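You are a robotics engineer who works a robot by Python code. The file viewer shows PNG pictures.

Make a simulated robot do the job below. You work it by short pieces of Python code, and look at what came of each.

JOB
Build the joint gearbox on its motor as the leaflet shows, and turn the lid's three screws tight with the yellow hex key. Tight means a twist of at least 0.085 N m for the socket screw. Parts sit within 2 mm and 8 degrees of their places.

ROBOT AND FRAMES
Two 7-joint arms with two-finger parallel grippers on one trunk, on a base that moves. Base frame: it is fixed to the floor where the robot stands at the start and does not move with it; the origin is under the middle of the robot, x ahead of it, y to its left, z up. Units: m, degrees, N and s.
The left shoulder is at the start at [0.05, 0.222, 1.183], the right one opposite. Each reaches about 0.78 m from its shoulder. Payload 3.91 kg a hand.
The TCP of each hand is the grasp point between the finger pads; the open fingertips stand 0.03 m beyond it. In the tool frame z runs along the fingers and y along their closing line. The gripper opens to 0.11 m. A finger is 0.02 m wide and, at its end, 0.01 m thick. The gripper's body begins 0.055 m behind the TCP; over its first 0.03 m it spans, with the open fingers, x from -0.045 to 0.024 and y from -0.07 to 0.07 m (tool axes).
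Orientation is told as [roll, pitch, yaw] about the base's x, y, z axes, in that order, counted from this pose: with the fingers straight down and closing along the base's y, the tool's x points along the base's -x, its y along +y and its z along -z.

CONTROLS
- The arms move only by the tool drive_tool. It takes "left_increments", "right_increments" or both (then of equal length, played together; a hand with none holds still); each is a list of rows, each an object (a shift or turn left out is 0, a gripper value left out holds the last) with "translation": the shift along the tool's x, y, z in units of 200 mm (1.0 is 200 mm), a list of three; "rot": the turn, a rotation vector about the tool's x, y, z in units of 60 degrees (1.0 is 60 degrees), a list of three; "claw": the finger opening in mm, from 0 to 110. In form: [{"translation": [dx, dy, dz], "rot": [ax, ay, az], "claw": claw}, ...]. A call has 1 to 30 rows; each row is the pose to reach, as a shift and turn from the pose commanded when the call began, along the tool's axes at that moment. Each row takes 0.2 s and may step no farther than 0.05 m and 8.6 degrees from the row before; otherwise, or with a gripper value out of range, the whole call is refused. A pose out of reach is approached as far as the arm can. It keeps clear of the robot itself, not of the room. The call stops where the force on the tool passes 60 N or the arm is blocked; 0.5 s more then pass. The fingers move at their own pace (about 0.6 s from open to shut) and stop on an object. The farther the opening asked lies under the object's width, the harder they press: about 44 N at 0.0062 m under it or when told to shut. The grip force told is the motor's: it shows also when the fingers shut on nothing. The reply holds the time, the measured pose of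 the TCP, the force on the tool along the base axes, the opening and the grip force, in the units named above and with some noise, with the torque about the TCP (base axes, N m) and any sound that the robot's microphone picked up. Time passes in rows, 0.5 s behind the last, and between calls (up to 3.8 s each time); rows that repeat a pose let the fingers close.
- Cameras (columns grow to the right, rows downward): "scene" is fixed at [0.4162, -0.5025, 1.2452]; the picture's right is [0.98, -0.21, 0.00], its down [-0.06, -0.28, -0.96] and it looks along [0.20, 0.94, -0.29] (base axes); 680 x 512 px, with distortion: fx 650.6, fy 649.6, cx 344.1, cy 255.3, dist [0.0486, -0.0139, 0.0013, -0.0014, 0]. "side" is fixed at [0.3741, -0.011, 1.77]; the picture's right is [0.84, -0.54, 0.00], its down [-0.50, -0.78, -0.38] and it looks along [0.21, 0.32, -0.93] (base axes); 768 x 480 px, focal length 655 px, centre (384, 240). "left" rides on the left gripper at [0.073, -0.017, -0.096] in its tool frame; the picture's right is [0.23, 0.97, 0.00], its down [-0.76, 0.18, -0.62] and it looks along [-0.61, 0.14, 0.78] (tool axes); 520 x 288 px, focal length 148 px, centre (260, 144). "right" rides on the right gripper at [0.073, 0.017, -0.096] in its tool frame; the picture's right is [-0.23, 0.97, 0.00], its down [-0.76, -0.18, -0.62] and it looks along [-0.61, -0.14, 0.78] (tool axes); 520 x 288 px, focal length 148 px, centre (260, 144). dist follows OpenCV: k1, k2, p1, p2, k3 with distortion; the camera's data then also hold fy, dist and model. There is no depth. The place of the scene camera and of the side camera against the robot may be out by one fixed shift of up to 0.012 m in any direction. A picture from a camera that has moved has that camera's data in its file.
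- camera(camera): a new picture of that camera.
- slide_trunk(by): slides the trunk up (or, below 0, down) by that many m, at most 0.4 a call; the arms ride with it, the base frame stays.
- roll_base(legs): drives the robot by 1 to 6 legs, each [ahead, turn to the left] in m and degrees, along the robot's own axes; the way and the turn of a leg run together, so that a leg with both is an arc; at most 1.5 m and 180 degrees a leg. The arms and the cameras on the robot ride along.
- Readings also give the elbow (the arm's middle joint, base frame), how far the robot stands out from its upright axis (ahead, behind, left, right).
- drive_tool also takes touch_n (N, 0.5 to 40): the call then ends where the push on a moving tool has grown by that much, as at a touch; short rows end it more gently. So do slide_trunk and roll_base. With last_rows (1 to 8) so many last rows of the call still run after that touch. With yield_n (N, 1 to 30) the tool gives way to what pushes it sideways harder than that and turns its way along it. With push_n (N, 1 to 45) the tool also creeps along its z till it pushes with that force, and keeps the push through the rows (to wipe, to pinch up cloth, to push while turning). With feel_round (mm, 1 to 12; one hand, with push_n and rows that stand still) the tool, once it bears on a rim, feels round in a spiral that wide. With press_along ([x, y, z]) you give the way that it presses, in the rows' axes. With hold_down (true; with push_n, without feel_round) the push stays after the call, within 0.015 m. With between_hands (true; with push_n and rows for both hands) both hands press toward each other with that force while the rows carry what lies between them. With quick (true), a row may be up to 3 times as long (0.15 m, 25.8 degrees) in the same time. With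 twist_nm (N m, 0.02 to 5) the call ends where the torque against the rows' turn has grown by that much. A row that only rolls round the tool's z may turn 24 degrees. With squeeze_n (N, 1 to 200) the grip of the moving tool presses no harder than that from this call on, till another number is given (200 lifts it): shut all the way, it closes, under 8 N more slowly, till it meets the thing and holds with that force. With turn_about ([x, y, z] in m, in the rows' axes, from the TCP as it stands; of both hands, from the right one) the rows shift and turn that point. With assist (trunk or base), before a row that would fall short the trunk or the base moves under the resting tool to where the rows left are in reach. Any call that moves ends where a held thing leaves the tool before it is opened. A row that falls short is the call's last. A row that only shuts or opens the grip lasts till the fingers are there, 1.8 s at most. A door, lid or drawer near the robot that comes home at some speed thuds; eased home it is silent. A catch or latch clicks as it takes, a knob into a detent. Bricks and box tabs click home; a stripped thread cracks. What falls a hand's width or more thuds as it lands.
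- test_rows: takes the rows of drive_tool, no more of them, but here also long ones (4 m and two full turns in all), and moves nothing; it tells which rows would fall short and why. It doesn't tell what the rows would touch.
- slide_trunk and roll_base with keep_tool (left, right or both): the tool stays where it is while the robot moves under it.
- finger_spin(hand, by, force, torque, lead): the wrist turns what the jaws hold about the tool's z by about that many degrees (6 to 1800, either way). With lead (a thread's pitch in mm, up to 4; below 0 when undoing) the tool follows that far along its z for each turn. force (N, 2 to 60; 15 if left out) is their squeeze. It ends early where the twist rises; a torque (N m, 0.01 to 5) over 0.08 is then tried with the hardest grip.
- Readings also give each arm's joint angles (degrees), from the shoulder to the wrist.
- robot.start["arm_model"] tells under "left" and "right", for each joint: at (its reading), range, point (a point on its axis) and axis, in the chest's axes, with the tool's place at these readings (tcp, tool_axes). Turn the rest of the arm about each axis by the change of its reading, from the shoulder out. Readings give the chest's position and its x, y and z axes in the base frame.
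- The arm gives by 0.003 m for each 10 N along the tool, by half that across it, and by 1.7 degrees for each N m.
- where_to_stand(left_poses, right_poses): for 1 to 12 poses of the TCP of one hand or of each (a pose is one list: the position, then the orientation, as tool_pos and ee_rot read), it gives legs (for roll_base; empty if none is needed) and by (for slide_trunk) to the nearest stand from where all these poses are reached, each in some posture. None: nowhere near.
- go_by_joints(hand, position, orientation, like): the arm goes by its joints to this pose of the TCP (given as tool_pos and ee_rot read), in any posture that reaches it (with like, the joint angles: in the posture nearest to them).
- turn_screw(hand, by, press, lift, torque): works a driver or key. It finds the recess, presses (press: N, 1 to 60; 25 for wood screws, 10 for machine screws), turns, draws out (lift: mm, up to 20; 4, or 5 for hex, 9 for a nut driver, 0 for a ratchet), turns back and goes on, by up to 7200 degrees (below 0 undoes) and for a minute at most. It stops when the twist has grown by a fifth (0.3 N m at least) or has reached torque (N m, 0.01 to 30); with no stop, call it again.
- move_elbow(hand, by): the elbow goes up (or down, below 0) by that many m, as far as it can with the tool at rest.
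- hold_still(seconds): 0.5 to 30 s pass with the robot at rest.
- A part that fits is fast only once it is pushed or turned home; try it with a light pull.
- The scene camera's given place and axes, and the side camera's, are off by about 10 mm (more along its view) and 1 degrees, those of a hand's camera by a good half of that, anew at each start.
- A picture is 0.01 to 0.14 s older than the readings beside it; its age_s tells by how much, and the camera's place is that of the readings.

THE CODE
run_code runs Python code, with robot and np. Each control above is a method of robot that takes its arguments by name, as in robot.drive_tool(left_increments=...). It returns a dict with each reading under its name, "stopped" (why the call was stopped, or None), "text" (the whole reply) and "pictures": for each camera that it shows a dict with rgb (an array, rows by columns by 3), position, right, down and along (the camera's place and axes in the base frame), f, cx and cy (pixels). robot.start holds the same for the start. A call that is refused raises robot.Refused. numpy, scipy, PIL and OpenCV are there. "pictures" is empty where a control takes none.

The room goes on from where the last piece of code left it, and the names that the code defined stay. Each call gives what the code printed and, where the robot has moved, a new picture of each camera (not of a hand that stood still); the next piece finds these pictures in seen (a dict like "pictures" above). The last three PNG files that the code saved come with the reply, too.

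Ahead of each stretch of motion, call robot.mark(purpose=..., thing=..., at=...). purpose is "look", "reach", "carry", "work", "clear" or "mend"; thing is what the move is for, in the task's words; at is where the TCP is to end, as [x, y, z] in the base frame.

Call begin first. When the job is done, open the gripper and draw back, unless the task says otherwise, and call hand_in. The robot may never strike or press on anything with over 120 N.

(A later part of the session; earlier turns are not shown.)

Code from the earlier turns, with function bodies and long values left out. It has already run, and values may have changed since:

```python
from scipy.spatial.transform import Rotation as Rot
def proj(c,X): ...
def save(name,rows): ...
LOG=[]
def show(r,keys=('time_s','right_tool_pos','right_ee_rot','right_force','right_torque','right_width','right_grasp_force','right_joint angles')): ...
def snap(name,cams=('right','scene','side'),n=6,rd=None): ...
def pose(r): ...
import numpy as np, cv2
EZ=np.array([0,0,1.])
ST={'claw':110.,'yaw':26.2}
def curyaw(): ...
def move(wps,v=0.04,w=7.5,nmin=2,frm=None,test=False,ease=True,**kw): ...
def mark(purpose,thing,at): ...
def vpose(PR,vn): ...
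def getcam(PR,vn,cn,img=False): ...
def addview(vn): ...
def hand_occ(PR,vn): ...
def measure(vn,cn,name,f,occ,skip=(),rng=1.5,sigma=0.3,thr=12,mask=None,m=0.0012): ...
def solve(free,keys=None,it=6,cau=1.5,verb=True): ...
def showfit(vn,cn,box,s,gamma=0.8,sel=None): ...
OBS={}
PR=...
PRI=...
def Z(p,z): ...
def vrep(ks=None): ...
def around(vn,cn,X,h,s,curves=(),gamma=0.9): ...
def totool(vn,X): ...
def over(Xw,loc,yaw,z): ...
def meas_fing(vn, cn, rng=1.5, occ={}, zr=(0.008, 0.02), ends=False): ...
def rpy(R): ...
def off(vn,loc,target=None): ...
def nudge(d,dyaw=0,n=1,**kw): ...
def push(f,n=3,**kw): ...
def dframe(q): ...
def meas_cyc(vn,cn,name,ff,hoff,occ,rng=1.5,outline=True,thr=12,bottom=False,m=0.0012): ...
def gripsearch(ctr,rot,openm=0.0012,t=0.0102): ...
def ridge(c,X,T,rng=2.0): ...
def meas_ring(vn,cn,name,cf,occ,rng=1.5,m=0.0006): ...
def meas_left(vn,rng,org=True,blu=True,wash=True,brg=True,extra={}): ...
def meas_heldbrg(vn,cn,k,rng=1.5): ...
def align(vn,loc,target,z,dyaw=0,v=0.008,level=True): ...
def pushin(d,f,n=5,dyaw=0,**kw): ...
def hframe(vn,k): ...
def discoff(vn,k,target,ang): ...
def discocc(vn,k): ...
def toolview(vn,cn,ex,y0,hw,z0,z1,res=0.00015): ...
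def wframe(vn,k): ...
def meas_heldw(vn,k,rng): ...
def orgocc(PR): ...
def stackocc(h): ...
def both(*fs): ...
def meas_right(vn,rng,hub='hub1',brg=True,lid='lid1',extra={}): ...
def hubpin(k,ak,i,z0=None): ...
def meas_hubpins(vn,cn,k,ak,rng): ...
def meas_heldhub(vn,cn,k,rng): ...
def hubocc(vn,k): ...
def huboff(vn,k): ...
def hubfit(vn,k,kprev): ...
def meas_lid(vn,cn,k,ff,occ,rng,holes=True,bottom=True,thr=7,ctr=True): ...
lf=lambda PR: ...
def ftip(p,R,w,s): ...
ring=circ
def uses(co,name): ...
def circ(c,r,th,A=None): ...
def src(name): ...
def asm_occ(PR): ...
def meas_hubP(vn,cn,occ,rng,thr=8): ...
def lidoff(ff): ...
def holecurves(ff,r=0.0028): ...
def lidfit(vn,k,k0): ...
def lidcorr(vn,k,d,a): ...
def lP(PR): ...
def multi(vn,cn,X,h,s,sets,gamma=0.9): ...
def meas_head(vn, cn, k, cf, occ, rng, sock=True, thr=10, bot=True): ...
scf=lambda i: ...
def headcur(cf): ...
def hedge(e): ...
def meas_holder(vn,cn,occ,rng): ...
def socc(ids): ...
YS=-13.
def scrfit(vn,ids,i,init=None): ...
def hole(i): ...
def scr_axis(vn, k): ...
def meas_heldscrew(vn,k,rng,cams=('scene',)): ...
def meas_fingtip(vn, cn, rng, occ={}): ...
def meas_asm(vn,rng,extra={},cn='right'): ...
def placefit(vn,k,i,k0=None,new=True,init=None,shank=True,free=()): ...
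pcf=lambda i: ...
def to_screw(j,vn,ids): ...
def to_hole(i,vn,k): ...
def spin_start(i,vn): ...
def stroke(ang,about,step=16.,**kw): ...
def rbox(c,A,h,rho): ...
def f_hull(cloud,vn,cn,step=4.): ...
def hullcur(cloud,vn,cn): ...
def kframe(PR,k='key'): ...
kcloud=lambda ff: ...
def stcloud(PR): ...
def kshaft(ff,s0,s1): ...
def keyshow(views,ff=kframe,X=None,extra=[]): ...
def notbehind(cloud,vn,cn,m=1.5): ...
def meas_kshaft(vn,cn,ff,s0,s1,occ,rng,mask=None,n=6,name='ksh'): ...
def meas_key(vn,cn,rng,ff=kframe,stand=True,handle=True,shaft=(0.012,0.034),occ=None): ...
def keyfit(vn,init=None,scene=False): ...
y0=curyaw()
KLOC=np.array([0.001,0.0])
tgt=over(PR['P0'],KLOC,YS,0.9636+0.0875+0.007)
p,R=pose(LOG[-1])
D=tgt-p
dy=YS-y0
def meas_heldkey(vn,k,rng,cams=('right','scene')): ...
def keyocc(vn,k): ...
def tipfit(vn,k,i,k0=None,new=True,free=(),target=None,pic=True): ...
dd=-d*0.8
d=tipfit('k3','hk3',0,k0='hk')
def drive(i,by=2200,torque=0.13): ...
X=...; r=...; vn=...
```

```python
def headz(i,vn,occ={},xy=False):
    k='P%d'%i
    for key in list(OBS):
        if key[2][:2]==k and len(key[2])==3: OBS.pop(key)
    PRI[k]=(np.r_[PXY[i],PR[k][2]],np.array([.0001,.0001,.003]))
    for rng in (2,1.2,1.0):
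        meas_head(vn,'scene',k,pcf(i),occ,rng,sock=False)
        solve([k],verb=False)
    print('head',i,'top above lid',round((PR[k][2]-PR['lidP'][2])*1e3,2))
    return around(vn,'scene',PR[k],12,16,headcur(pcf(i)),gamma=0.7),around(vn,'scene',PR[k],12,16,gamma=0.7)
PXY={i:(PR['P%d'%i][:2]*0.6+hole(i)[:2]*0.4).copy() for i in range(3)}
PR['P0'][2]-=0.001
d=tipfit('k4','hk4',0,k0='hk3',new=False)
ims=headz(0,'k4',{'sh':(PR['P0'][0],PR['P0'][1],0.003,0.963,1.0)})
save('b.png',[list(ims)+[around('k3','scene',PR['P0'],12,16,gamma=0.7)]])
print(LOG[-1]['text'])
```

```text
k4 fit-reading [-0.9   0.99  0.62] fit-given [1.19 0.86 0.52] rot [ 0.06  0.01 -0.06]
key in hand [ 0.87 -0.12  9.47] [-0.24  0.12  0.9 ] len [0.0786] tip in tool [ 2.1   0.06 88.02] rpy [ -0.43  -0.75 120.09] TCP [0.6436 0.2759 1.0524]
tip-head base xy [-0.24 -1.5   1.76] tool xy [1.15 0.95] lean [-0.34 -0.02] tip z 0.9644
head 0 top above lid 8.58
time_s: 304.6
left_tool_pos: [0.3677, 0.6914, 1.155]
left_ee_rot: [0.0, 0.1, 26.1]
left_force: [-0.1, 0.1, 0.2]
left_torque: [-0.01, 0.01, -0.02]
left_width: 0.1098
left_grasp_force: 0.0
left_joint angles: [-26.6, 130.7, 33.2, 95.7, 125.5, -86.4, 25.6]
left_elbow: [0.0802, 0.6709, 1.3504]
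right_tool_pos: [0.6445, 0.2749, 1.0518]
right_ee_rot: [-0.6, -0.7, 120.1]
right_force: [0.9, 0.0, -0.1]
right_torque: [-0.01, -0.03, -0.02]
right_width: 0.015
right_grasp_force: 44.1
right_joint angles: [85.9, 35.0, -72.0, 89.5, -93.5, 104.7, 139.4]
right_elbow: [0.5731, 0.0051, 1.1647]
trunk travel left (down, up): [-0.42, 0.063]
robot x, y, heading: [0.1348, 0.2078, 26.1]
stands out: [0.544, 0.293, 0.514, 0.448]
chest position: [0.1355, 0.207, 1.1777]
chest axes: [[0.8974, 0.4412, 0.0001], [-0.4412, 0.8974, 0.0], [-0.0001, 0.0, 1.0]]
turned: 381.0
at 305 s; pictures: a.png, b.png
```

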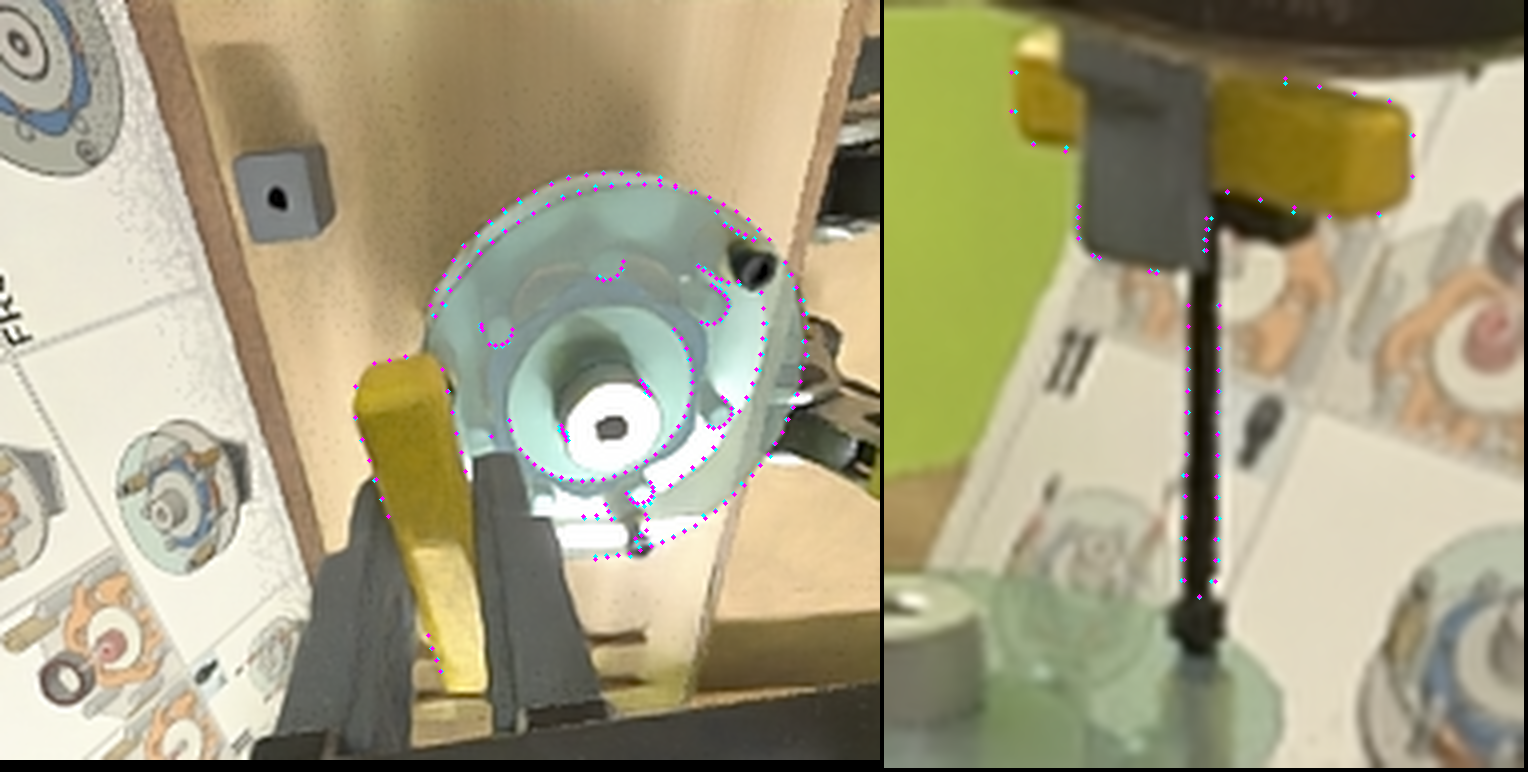

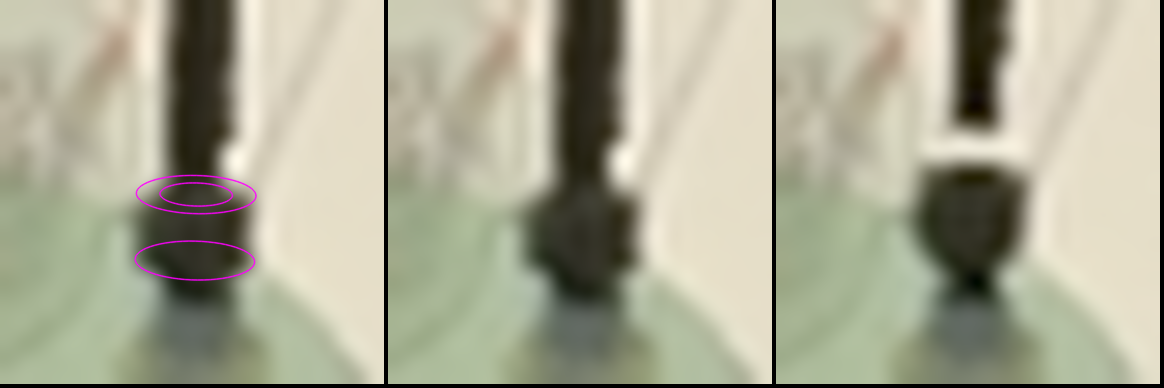

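```python
TL_=np.array([0.0014,-0.0003,0.088])
def rollback(ang,shift=np.zeros(3),upright=None,pre=[],post=[],step=21.,**kw):
    # turn about the key's tip; shift (base axes) is made in the first row
    p,R=pose(LOG[-1]);y0=curyaw();j0=LOG[-1]['right_joint angles'][6]
    L=Rot.from_rotvec(R.T@upright) if upright is not None else Rot.identity()
    tr=(R.T@np.array(shift)/0.2).tolist();n=int(np.ceil(ang/step))
    rows=list(pre)+[{'translation':tr,'rot':(L.as_rotvec()/np.radians(60)).tolist()}]
    rows+=[{'translation':tr,'rot':((L*Rot.from_euler('z',-ang*(i+1)/n,degrees=True)).as_rotvec()/np.radians(60)).tolist()} for i in range(n)]
    r=robot.drive_tool(right_increments=rows,turn_about=TL_.tolist(),**kw);LOG.append(r)
    ST['yaw']=y0-(r['right_joint angles'][6]-j0);ST['yaw']=curyaw();show(r);print('yaw',ST['yaw']);return r
p,R=vpose(PR,'k4')
up=np.cross(-R[:,2],EZ);print(np.degrees(up))
tipw=p+R@TL_;print(np.round((tipw-PR['P0'])*1e3,2))
r=rollback(242,shift=np.r_[-(tipw-PR['P0'])[:2]*0.5,0.0007],upright=up*0.9)
d=tipfit('k5','hk5',0,k0='hk3')
```

```text
[-0.8662 -0.0053  0.    ]
[-0.29 -0.88  2.09]
None | time_s=307.7 tool_pos=[0.6472, 0.2785, 1.0521] ee_rot=[0.2, 0.0, 2.1] force=[0.6, 0.3, -0.1] torque=[0.01, -0.01, -0.02] width=0.015 grasp_force=44.2 joint angles=[88.8, 34.7, -76.1, 87.8, -91.4, 103.2, -103.0]
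    ["right joints allow a turn about the tool's z of: [270.0, -60.0]"]
yaw 2.1
k5 fit-reading [-0.14 -0.41  1.01] fit-given [-0.57  0.04  1.  ] rot [ 0.07 -0.03  0.03]
key in hand [0.71 0.17 9.33] [-0.17  0.21  0.16] len [0.0786] tip in tool [ 0.92  0.45 87.88] rpy [0.03 0.13 2.09] TCP [0.6471 0.2781 1.0531]
tip-head base xy [1.09 1.52 2.91] tool xy [-1.13  1.48] lean [ 0.29 -0.23] tip z 0.9652
at 308 s; pictures: scene, right, side, a.png
```

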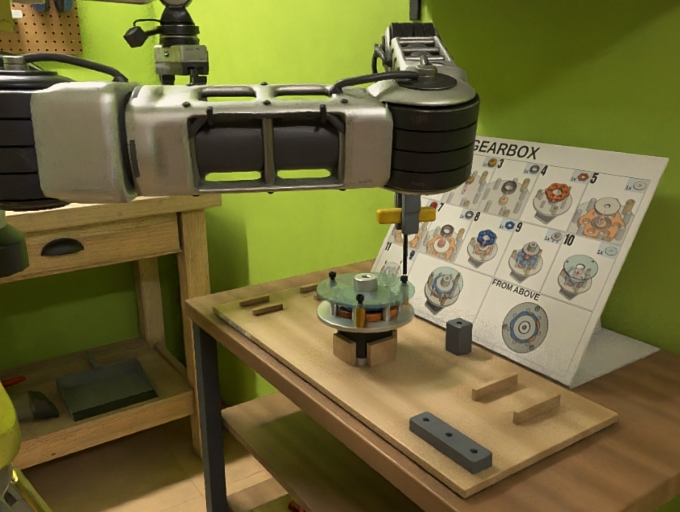

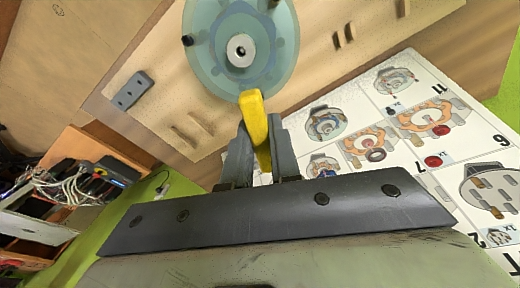

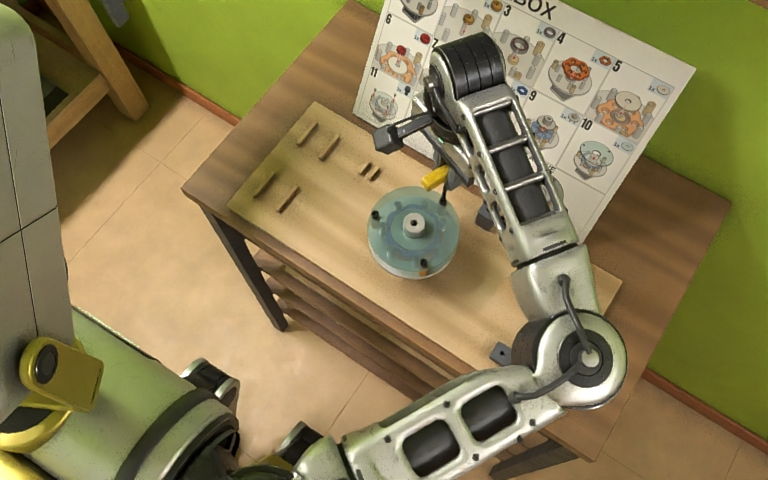

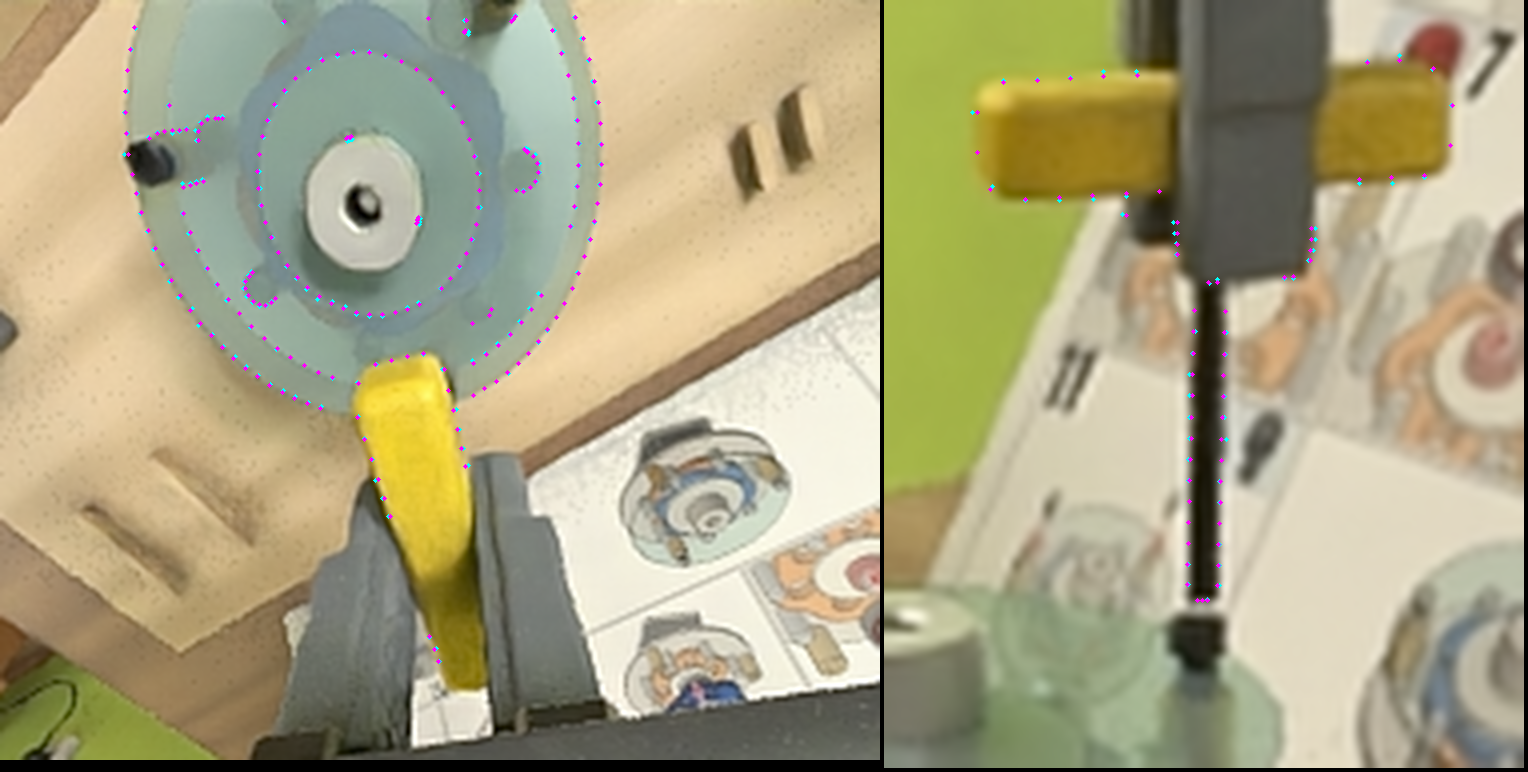

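```python
PR['hK']=PR['hk3'].copy();PRI['hK']=(PR['hk3'].copy(),np.array([.001,.0005,.001,.005,.01,.015]))
KVs=['k2','k3','k4','k5']
for rng in (1.5,1.0):
    for v_ in KVs:
        meas_heldkey(v_,'hK',rng)
        meas_kshaft(v_,'side',hframe(v_,'hK'),0.055,0.073,hand_occ(PR,v_),rng,n=5)
    solve(['hK','kl']+['v_'+v_ for v_ in KVs],verb=(rng==1.0))
def tipw_(vn,k='hK'):
    c,A=hframe(vn,k)(PR);return c-A[:,2]*PR['kl'][0]
for v_ in KVs: print(v_,np.round(totool(v_,tipw_(v_))*1e3,2),np.round((tipw_(v_)-PR['P0'])*1e3,2))
def sidepic(v_,i=0):
    u=proj(getcam(PR,v_,'side'),PR['P%d'%i])[0].round();return showfit(v_,'side',(u[0]-12,u[1]-20,u[0]+12,u[1]+10),16)
def scenepic(v_,i=0):
    u=proj(getcam(PR,v_,'scene'),PR['P%d'%i])[0].round();return showfit(v_,'scene',(u[0]-12,u[1]-20,u[0]+12,u[1]+10),16)
save('a.png',[[sidepic(v_) for v_ in KVs],[scenepic(v_) for v_ in KVs]])
```

```text
n 1136 mad 0.59
   hK [ 0.0007 -0.0001  0.0094 -0.0067 -0.0038  0.009 ] +- [0.06 0.05 0.1  1.78 1.92 1.19]
   kl [0.0782] +- [0.16]
   v_k2 [-0.0011 -0.0003  0.0001  0.0004 -0.0006  0.0016] +- [0.11 0.17 0.12 1.34 1.03 1.14]
   v_k3 [-0.0014 -0.0001  0.0005  0.0003 -0.0005  0.0008] +- [0.12 0.17 0.12 1.35 1.06 1.17]
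   v_k4 [ 0.0003  0.0009  0.0006  0.001   0.0006 -0.0013] +- [0.12 0.17 0.13 1.32 1.01 1.31]
   v_k5 [-0.0003 -0.0002  0.001   0.0014 -0.0002  0.0002] +- [0.11 0.17 0.12 1.33 1.06 1.07]
k2 [ 1.44 -0.35 87.58] [-2.17 -0.95  7.47]
k3 [ 1.44 -0.35 87.58] [-0.05 -0.47  6.22]
k4 [ 1.44 -0.35 87.58] [-0.15 -0.92  2.56]
k5 [ 1.44 -0.35 87.58] [0.66 0.66 3.23]
at 308 s; pictures: a.png
```

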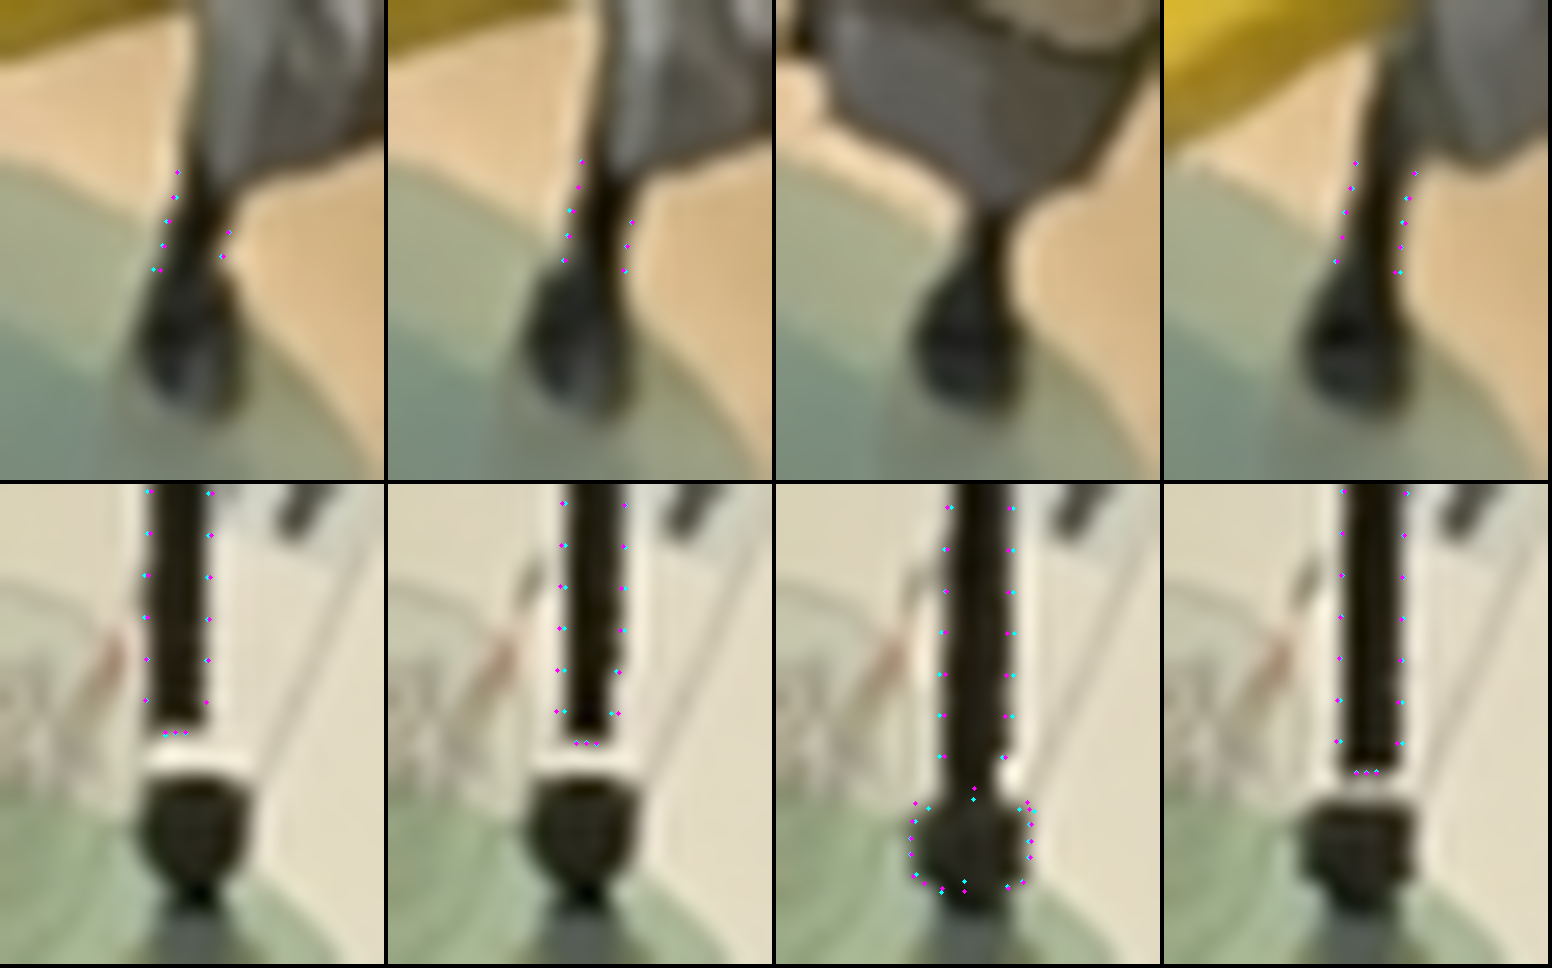

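```python
TL_=totool('k5',tipw_('k5'))
def keyview(vn,i,pic=True,low=0.002):
    snap(vn);addview(vn)
    for rng in (3,2,1.2,1.0):
        meas_asm(vn,rng,keyocc(vn,'hK'));meas_fing(vn,'scene',rng,keyocc(vn,'hK'),zr=(0.021,0.028));meas_fingtip(vn,'scene',rng)
        o=hand_occ(PR,vn);ff=hframe(vn,'hK');dep=max(0,PR['P%d'%i][2]-tipw_(vn)[2])
        meas_kshaft(vn,'scene',ff,0.03,PR['kl'][0]-dep-0.004,o,min(rng,2),n=14)
        meas_key(vn,'scene',rng,ff,stand=False,shaft=None,occ=o)
        solve(['v_'+vn],verb=False)
    d=tipw_(vn)-PR['P%d'%i];c,A=hframe(vn,'hK')(PR);print(vn,'tip-head',np.round(d*1e3,2),'tip above lid',round((tipw_(vn)[2]-PR['lidP'][2])*1e3,2),'lean',np.round(np.degrees(A[:2,2]),2))
    u=proj(getcam(PR,vn,'scene'),PR['P%d'%i]+[0,0,.04])[0].round()
    if pic: save('a.png',[[showfit(vn,'right',(150,0,370,190),3),showfit(vn,'scene',(u[0]-40,u[1]-48,u[0]+40,u[1]+48),6),around(vn,'scene',PR['P%d'%i],14,20,gamma=0.7)]])
    return d
PR['P0'][1]-=0.0003
d=tipw_('k5')-PR['P0'];mark('work','screw',pose(LOG[-1])[0]-[0,0,0.007])
r=pushin(-d*0.75,6,n=6)
d=keyview('k6',0)
```

```text
None | time_s=309.2 tool_pos=[0.6466, 0.2762, 1.0461] ee_rot=[0.1, 0.0, 1.8] force=[-0.2, -0.1, 6.7] torque=[-0.06, 0.01, -0.01] width=0.015 grasp_force=44.2 joint angles=[88.1, 35.0, -76.3, 88.4, -91.9, 102.5, -102.7]
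    ["right joints allow a turn about the tool's z of: [270.0, -60.0]"]
k6 tip-head [ 0.11  0.48 -3.11] tip above lid 5.48 lean [0.61 0.07]
at 309 s; pictures: scene, right, side, a.png
```

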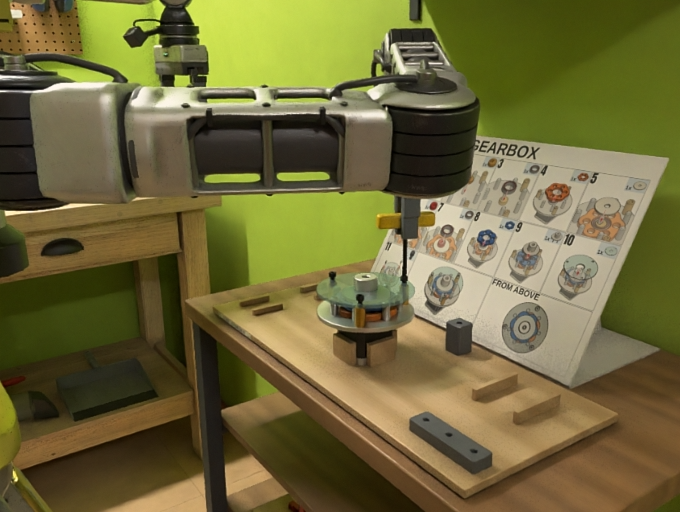

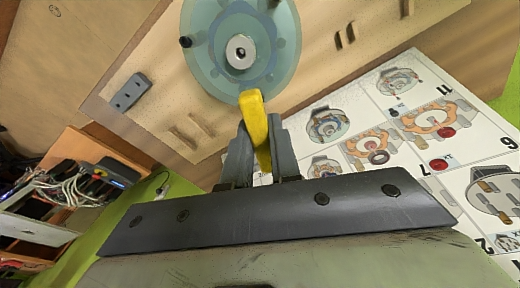

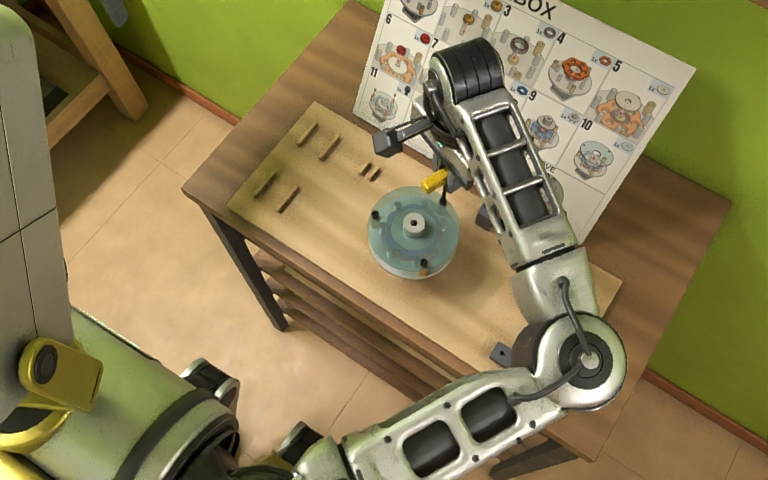

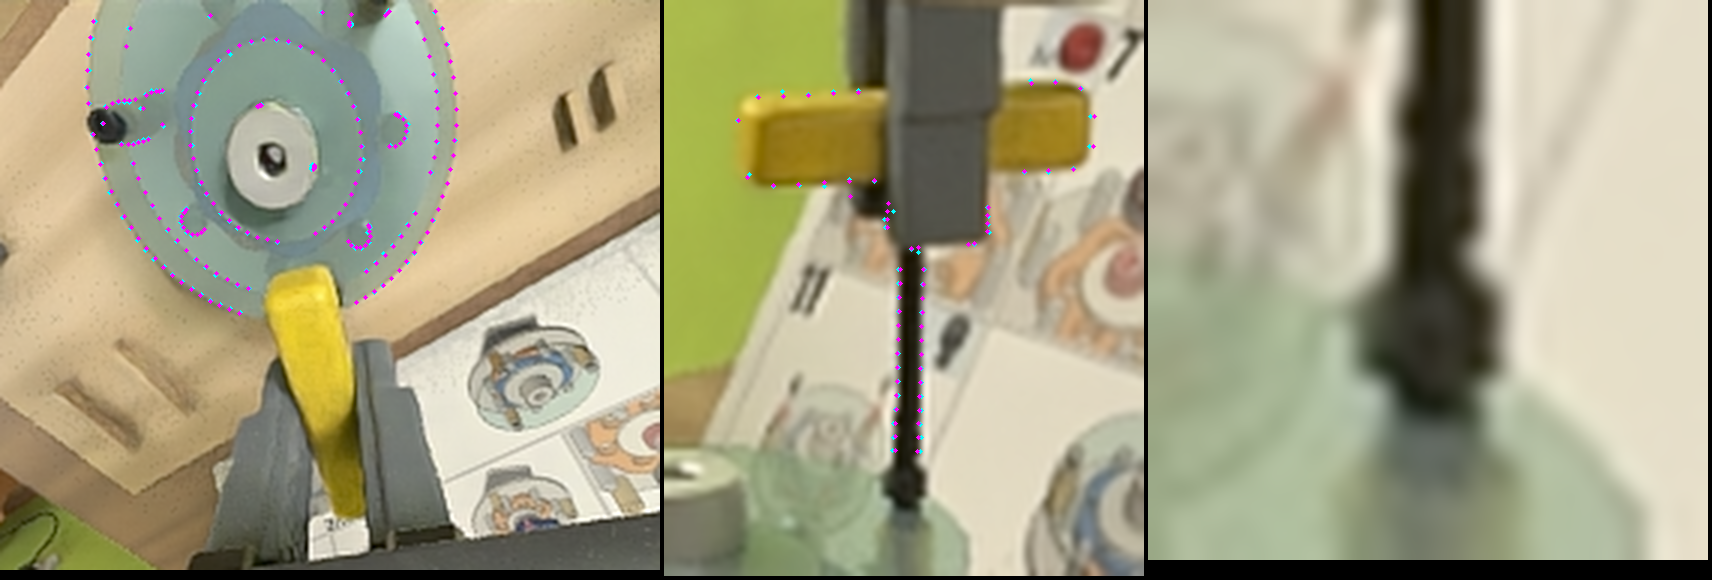

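```python
r=stroke(250,TL_,step=16.,push_n=6,twist_nm=0.15)
d=keyview('k7',0)
```

```text
None | time_s=312.9 tool_pos=[0.6454, 0.2777, 1.045] ee_rot=[0.0, 0.0, 112.0] force=[0.1, 1.4, 6.4] torque=[0.01, -0.01, 0.03] width=0.015 grasp_force=43.8 joint angles=[84.7, 34.0, -71.4, 88.6, -94.9, 105.4, 147.4]
    ["right joints allow a turn about the tool's z of: [20.0, -320.0]"]
yaw -248.0
k7 tip-head [ 0.36  0.17 -3.72] tip above lid 4.86 lean [-0.31  0.4 ]
at 313 s; pictures: scene, right, side, a.png
```

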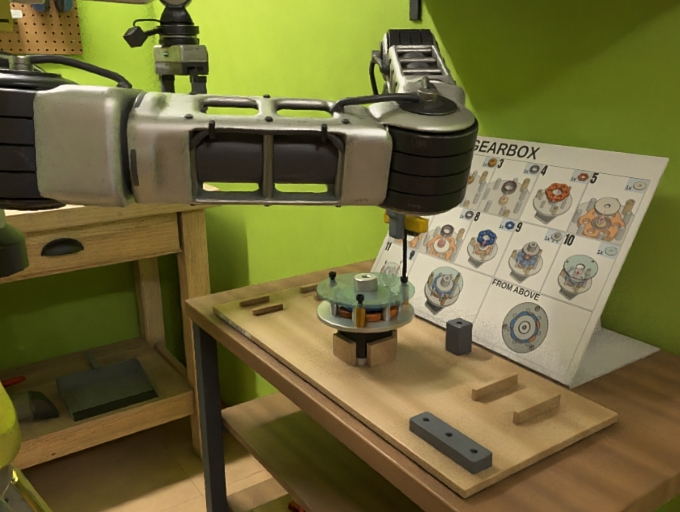

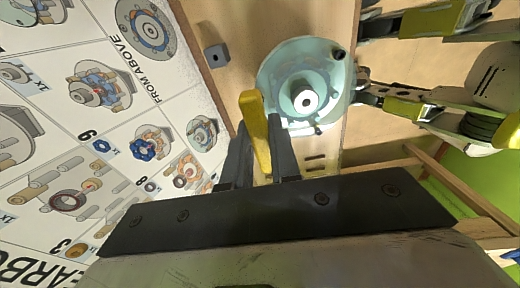

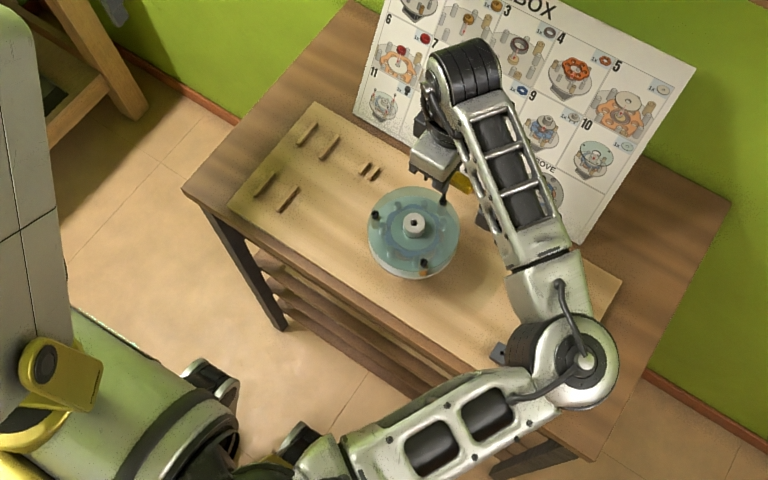

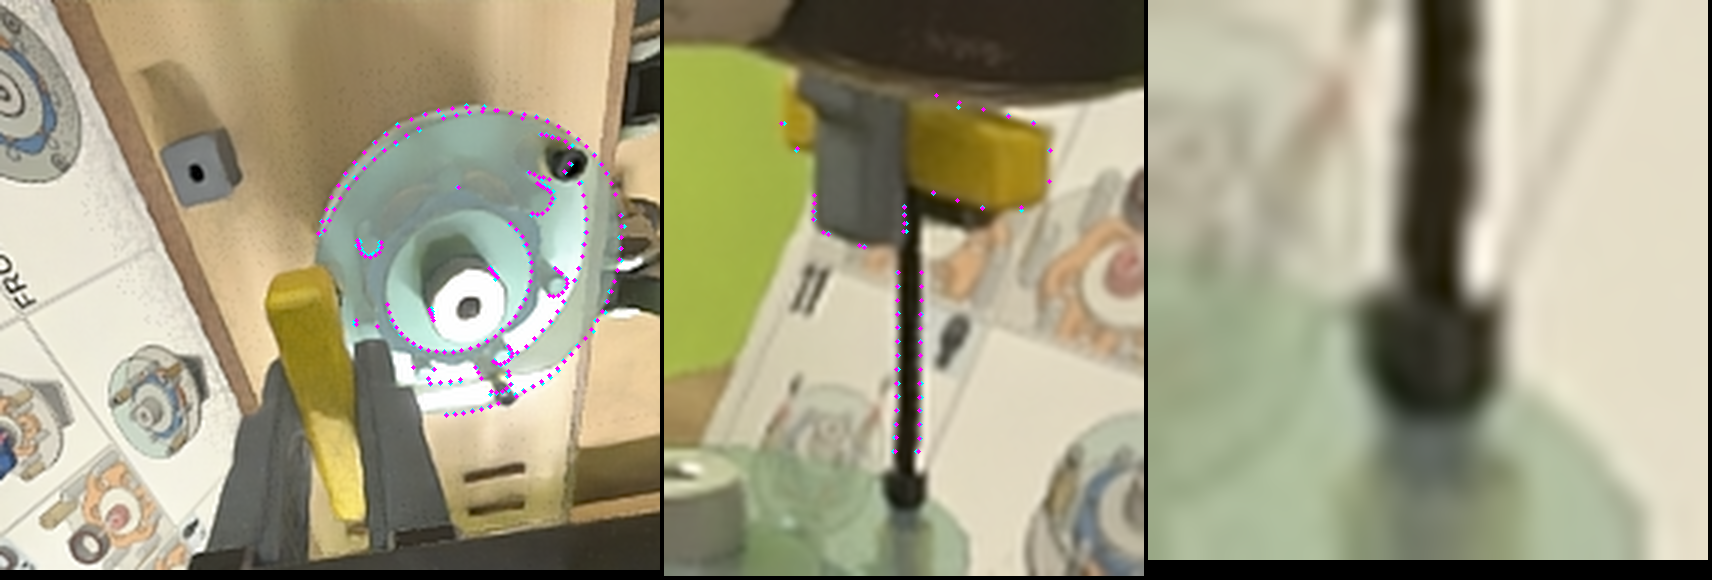

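```python
PR['P0'][:2]+=[0.0002,0.0003];PR['P0'][2]-=0.00068
def lift_back(ang,h=0.0072):
    pre=[{'translation':[0,0,-h*0.6/0.2]}]
    p,R=pose(LOG[-1]);return rollback(ang,shift=-R[:,2]*h,pre=pre,step=22.)
def seat(i,d,vn,gain=0.75):
    n=int(np.clip(np.ceil((d[2]+0.0033)/0.0013)+1,4,9))
    r=pushin(-d*gain,6,n=n);d=keyview(vn,i);return d
r=lift_back(302)
d=keyview('k8',0)
if np.hypot(d[0],d[1])<0.0025 and d[2]>0.0008:
    d=seat(0,d,'k9')
    if d[2]<-0.0022:
        r=stroke(302,TL_,step=16.,push_n=6,twist_nm=0.15)
        d=keyview('k10',0)
```

```text
None | time_s=316.5 tool_pos=[0.6461, 0.2773, 1.0513] ee_rot=[0.2, 0.0, 54.0] force=[0.3, -0.5, -2.0] torque=[-0.01, 0.01, -0.02] width=0.015 grasp_force=44.1 joint angles=[89.1, 35.0, -77.6, 88.2, -90.8, 101.9, -154.9]
    ["right joints allow a turn about the tool's z of: [320.0, -10.0]"]
yaw 53.99999999999999
k8 tip-head [-0.15 -0.82  1.45] tip above lid 9.35 lean [0.46 0.46]
None | time_s=317.6 tool_pos=[0.6463, 0.2775, 1.0449] ee_rot=[0.2, 0.2, 53.9] force=[0.7, -1.1, 3.6] torque=[-0.03, 0.0, 0.02] width=0.015 grasp_force=43.5 joint angles=[88.7, 35.0, -77.8, 88.2, -91.2, 101.5, -154.7]
    ["right joints allow a turn about the tool's z of: [320.0, -10.0]"]
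k9 tip-head [-0.1  -0.13 -2.97] tip above lid 4.93 lean [0.39 0.48]
None | time_s=321.9 tool_pos=[0.6452, 0.2779, 1.045] ee_rot=[0.3, -0.2, 112.1] force=[-0.3, -1.0, 5.8] torque=[-0.01, 0.06, 0.0] width=0.015 grasp_force=44.0 joint angles=[84.8, 34.1, -72.2, 88.3, -94.5, 104.8, 147.1]
    ["right joints allow a turn about the tool's z of: [20.0, -320.0]"]
yaw -247.89895279500564
k10 tip-head [ 0.14 -0.16 -3.82] tip above lid 4.08 lean [0.02 0.4 ]
at 322 s; pictures: scene, side, a.png
```

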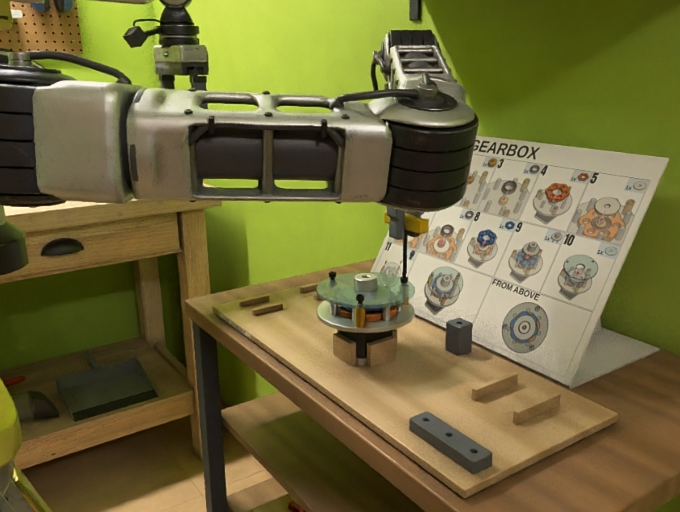

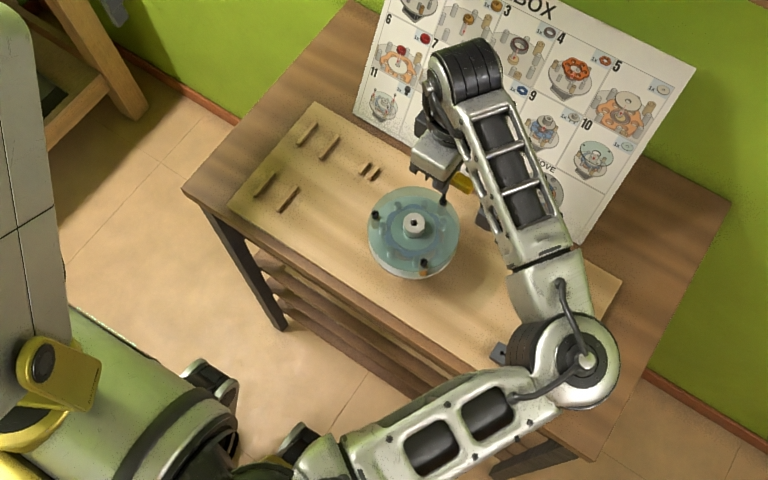

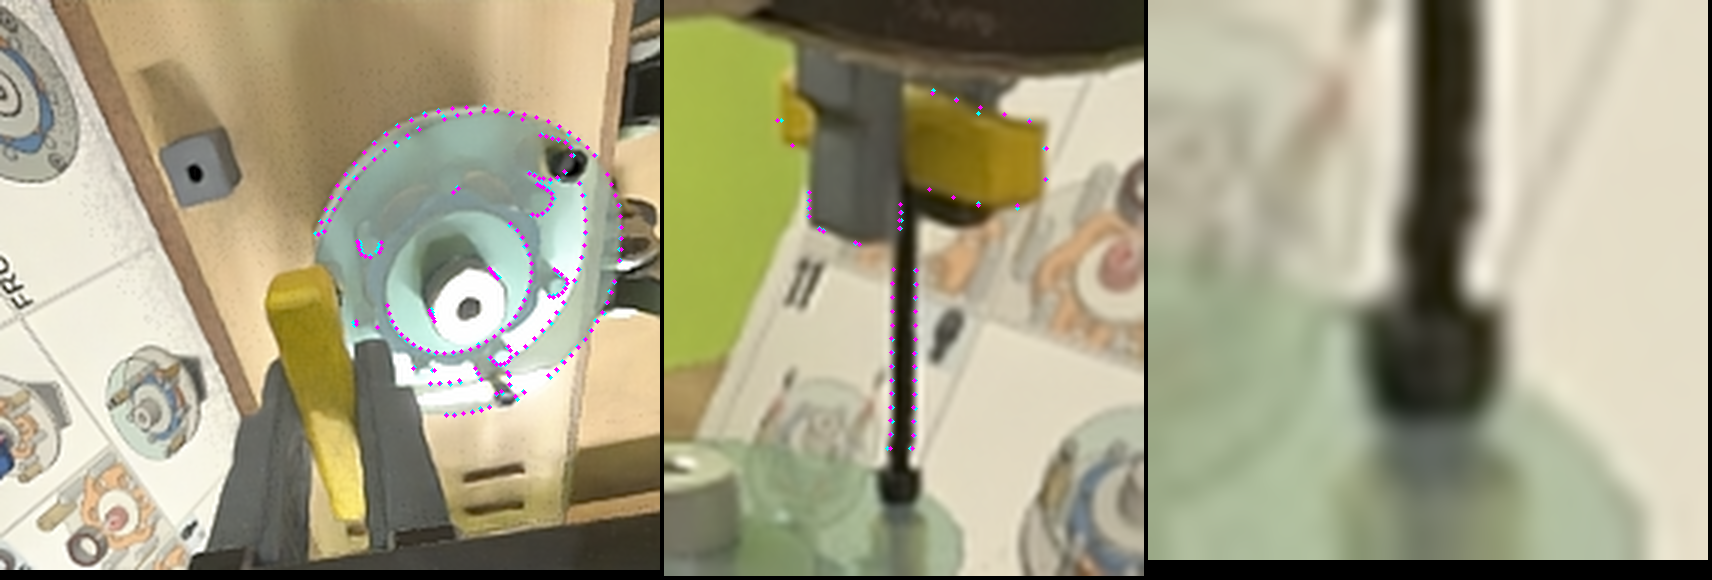

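```python
PR['P0'][2]-=0.00084
r=lift_back(302,0.0076)
d=keyview('k11',0)
if np.hypot(d[0],d[1])<0.0025 and d[2]>0.0008:
    d=seat(0,d,'k12')
    if d[2]<-0.0022:
        r=stroke(240,TL_,step=10.,push_n=6,twist_nm=0.09)
        d=keyview('k13',0)
```

```text
None | time_s=325.8 tool_pos=[0.6468, 0.2796, 1.0505] ee_rot=[0.0, 0.1, 53.9] force=[-0.3, -0.1, -0.7] torque=[0.05, 0.02, 0.03] width=0.015 grasp_force=44.2 joint angles=[88.7, 34.6, -76.4, 88.1, -91.4, 102.8, -154.5]
    ["right joints allow a turn about the tool's z of: [320.0, -10.0]"]
yaw 53.9
k11 tip-head [-0.52  0.29  2.4 ] tip above lid 9.46 lean [0.25 0.47]
None | time_s=327.2 tool_pos=[0.6468, 0.2782, 1.0445] ee_rot=[0.0, 0.0, 53.9] force=[-0.2, -0.7, 3.9] torque=[-0.05, -0.01, -0.01] width=0.015 grasp_force=43.9 joint angles=[88.2, 34.8, -76.7, 88.3, -91.9, 102.3, -154.5]
    ["right joints allow a turn about the tool's z of: [330.0, -10.0]"]
k12 tip-head [-0.1  -0.15 -2.96] tip above lid 4.1 lean [0.2  0.48]
stopped in row 24 (right hand): the torque grew by the amount asked; the commanded pose is now the measured one | time_s=332.7 tool_pos=[0.644, 0.2771, 1.0448] ee_rot=[0.0, -0.2, -177.4] force=[0.2, -0.7, -0.2] torque=[-0.01, -0.03, -0.01] width=0.015 grasp_force=43.9 joint angles=[85.1, 34.6, -72.2, 89.2, -94.3, 104.8, 76.9]
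    ["right joints allow a turn about the tool's z of: [90.0, -240.0]", 'stopped in row 24 (right hand): the torque grew by the amount asked; the commanded pose is now the measured one']
yaw -177.4
k13 tip-head [-0.05 -0.07 -3.29] tip above lid 3.77 lean [-0.37 -0.38]
at 333 s; pictures: scene, right, side, a.png
```

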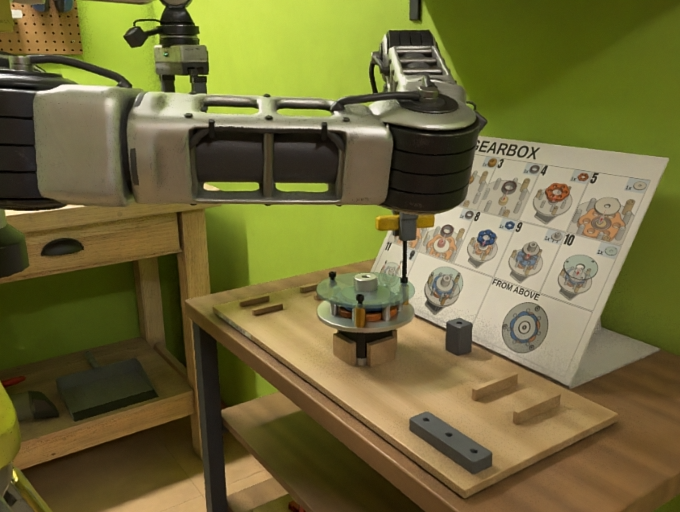

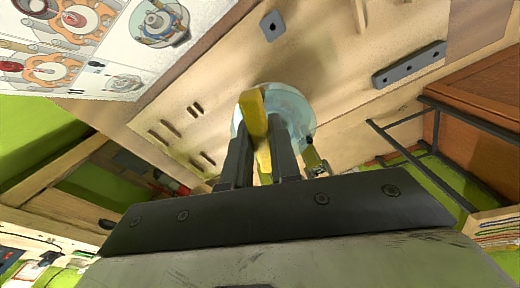

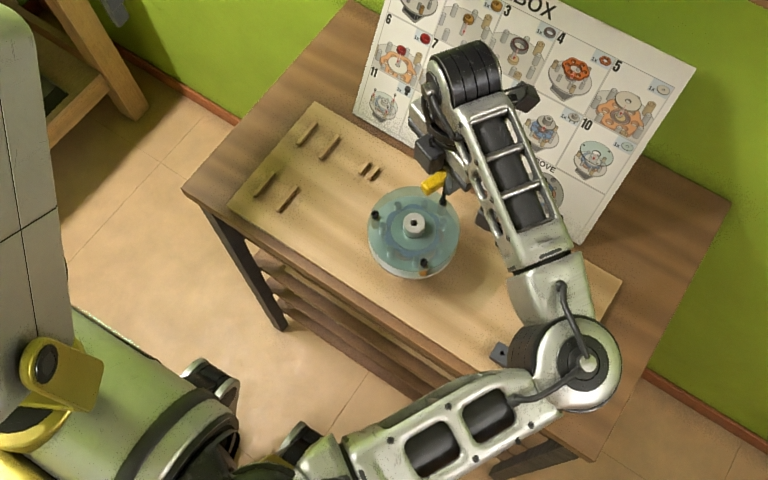

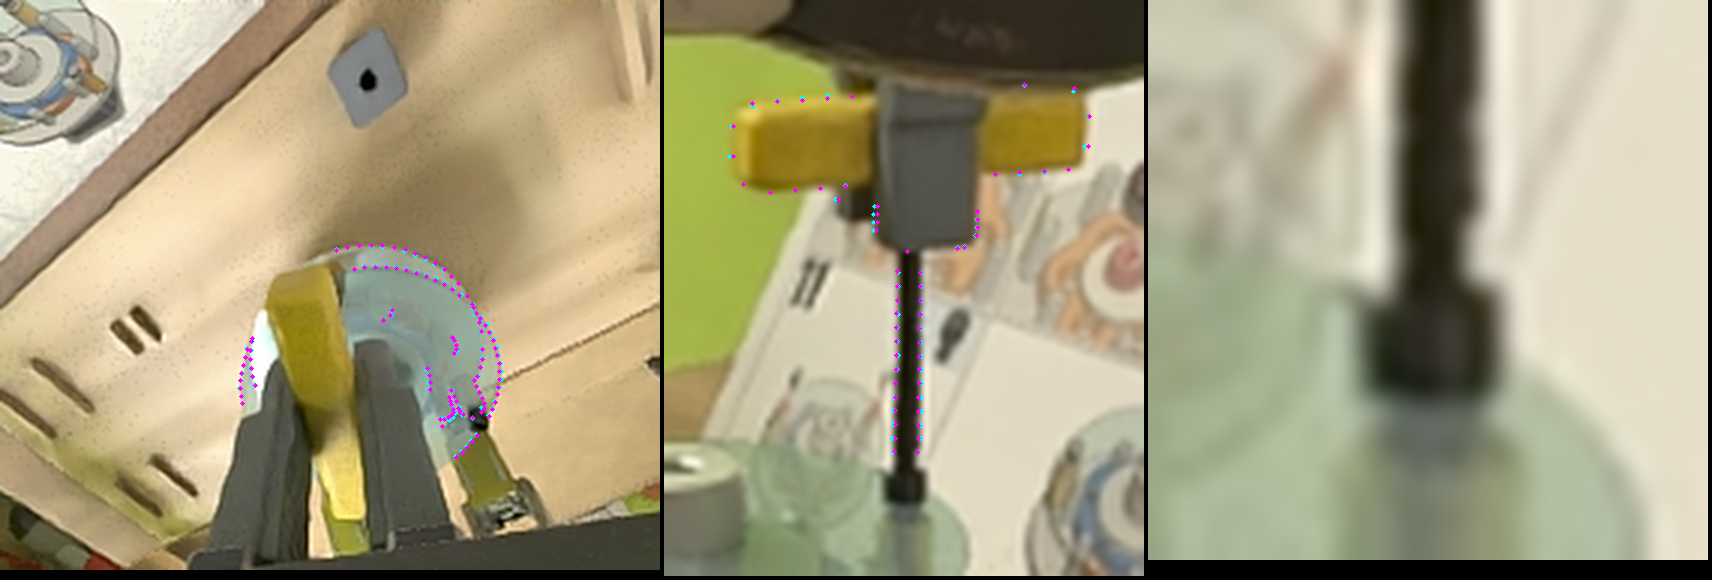

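```python
rr=[robot.camera(camera='right') for i in range(12)]
print([k for k in rr[0] if k not in('pictures',)]);print(rr[0]['text'][:300])
if 'right_torque' in rr[0]: print(np.array([q['right_torque'] for q in rr]).T)
T=np.array([q['left_torque'] for q in LOG if 'left_torque' in q]);print(len(T),T.mean(0).round(4),T.std(0).round(4))
T=np.array([q['right_torque'] for q in LOG if 'right_torque' in q and np.linalg.norm(q['right_force'])<1.5]);print(len(T),T.mean(0).round(4),T.std(0).round(4))
save('a.png',[[around(v_,'scene',hole(0)+[0,0,.004],12,16,[ring(hole(0),0.005),ring(hole(0)+[0,0,.006],0.005)] if j else [],gamma=0.7) for v_ in ('k3','k6','k10','k13')] for j in (0,1)])
```

```text
['stopped', 'text', 'taken']
taken
109 [-0.0018 -0.0025  0.0026] [0.0199 0.019  0.0197]
83 [ 0.0017 -0.0005 -0.0006] [0.0197 0.0236 0.0189]
at 333 s; pictures: a.png
```

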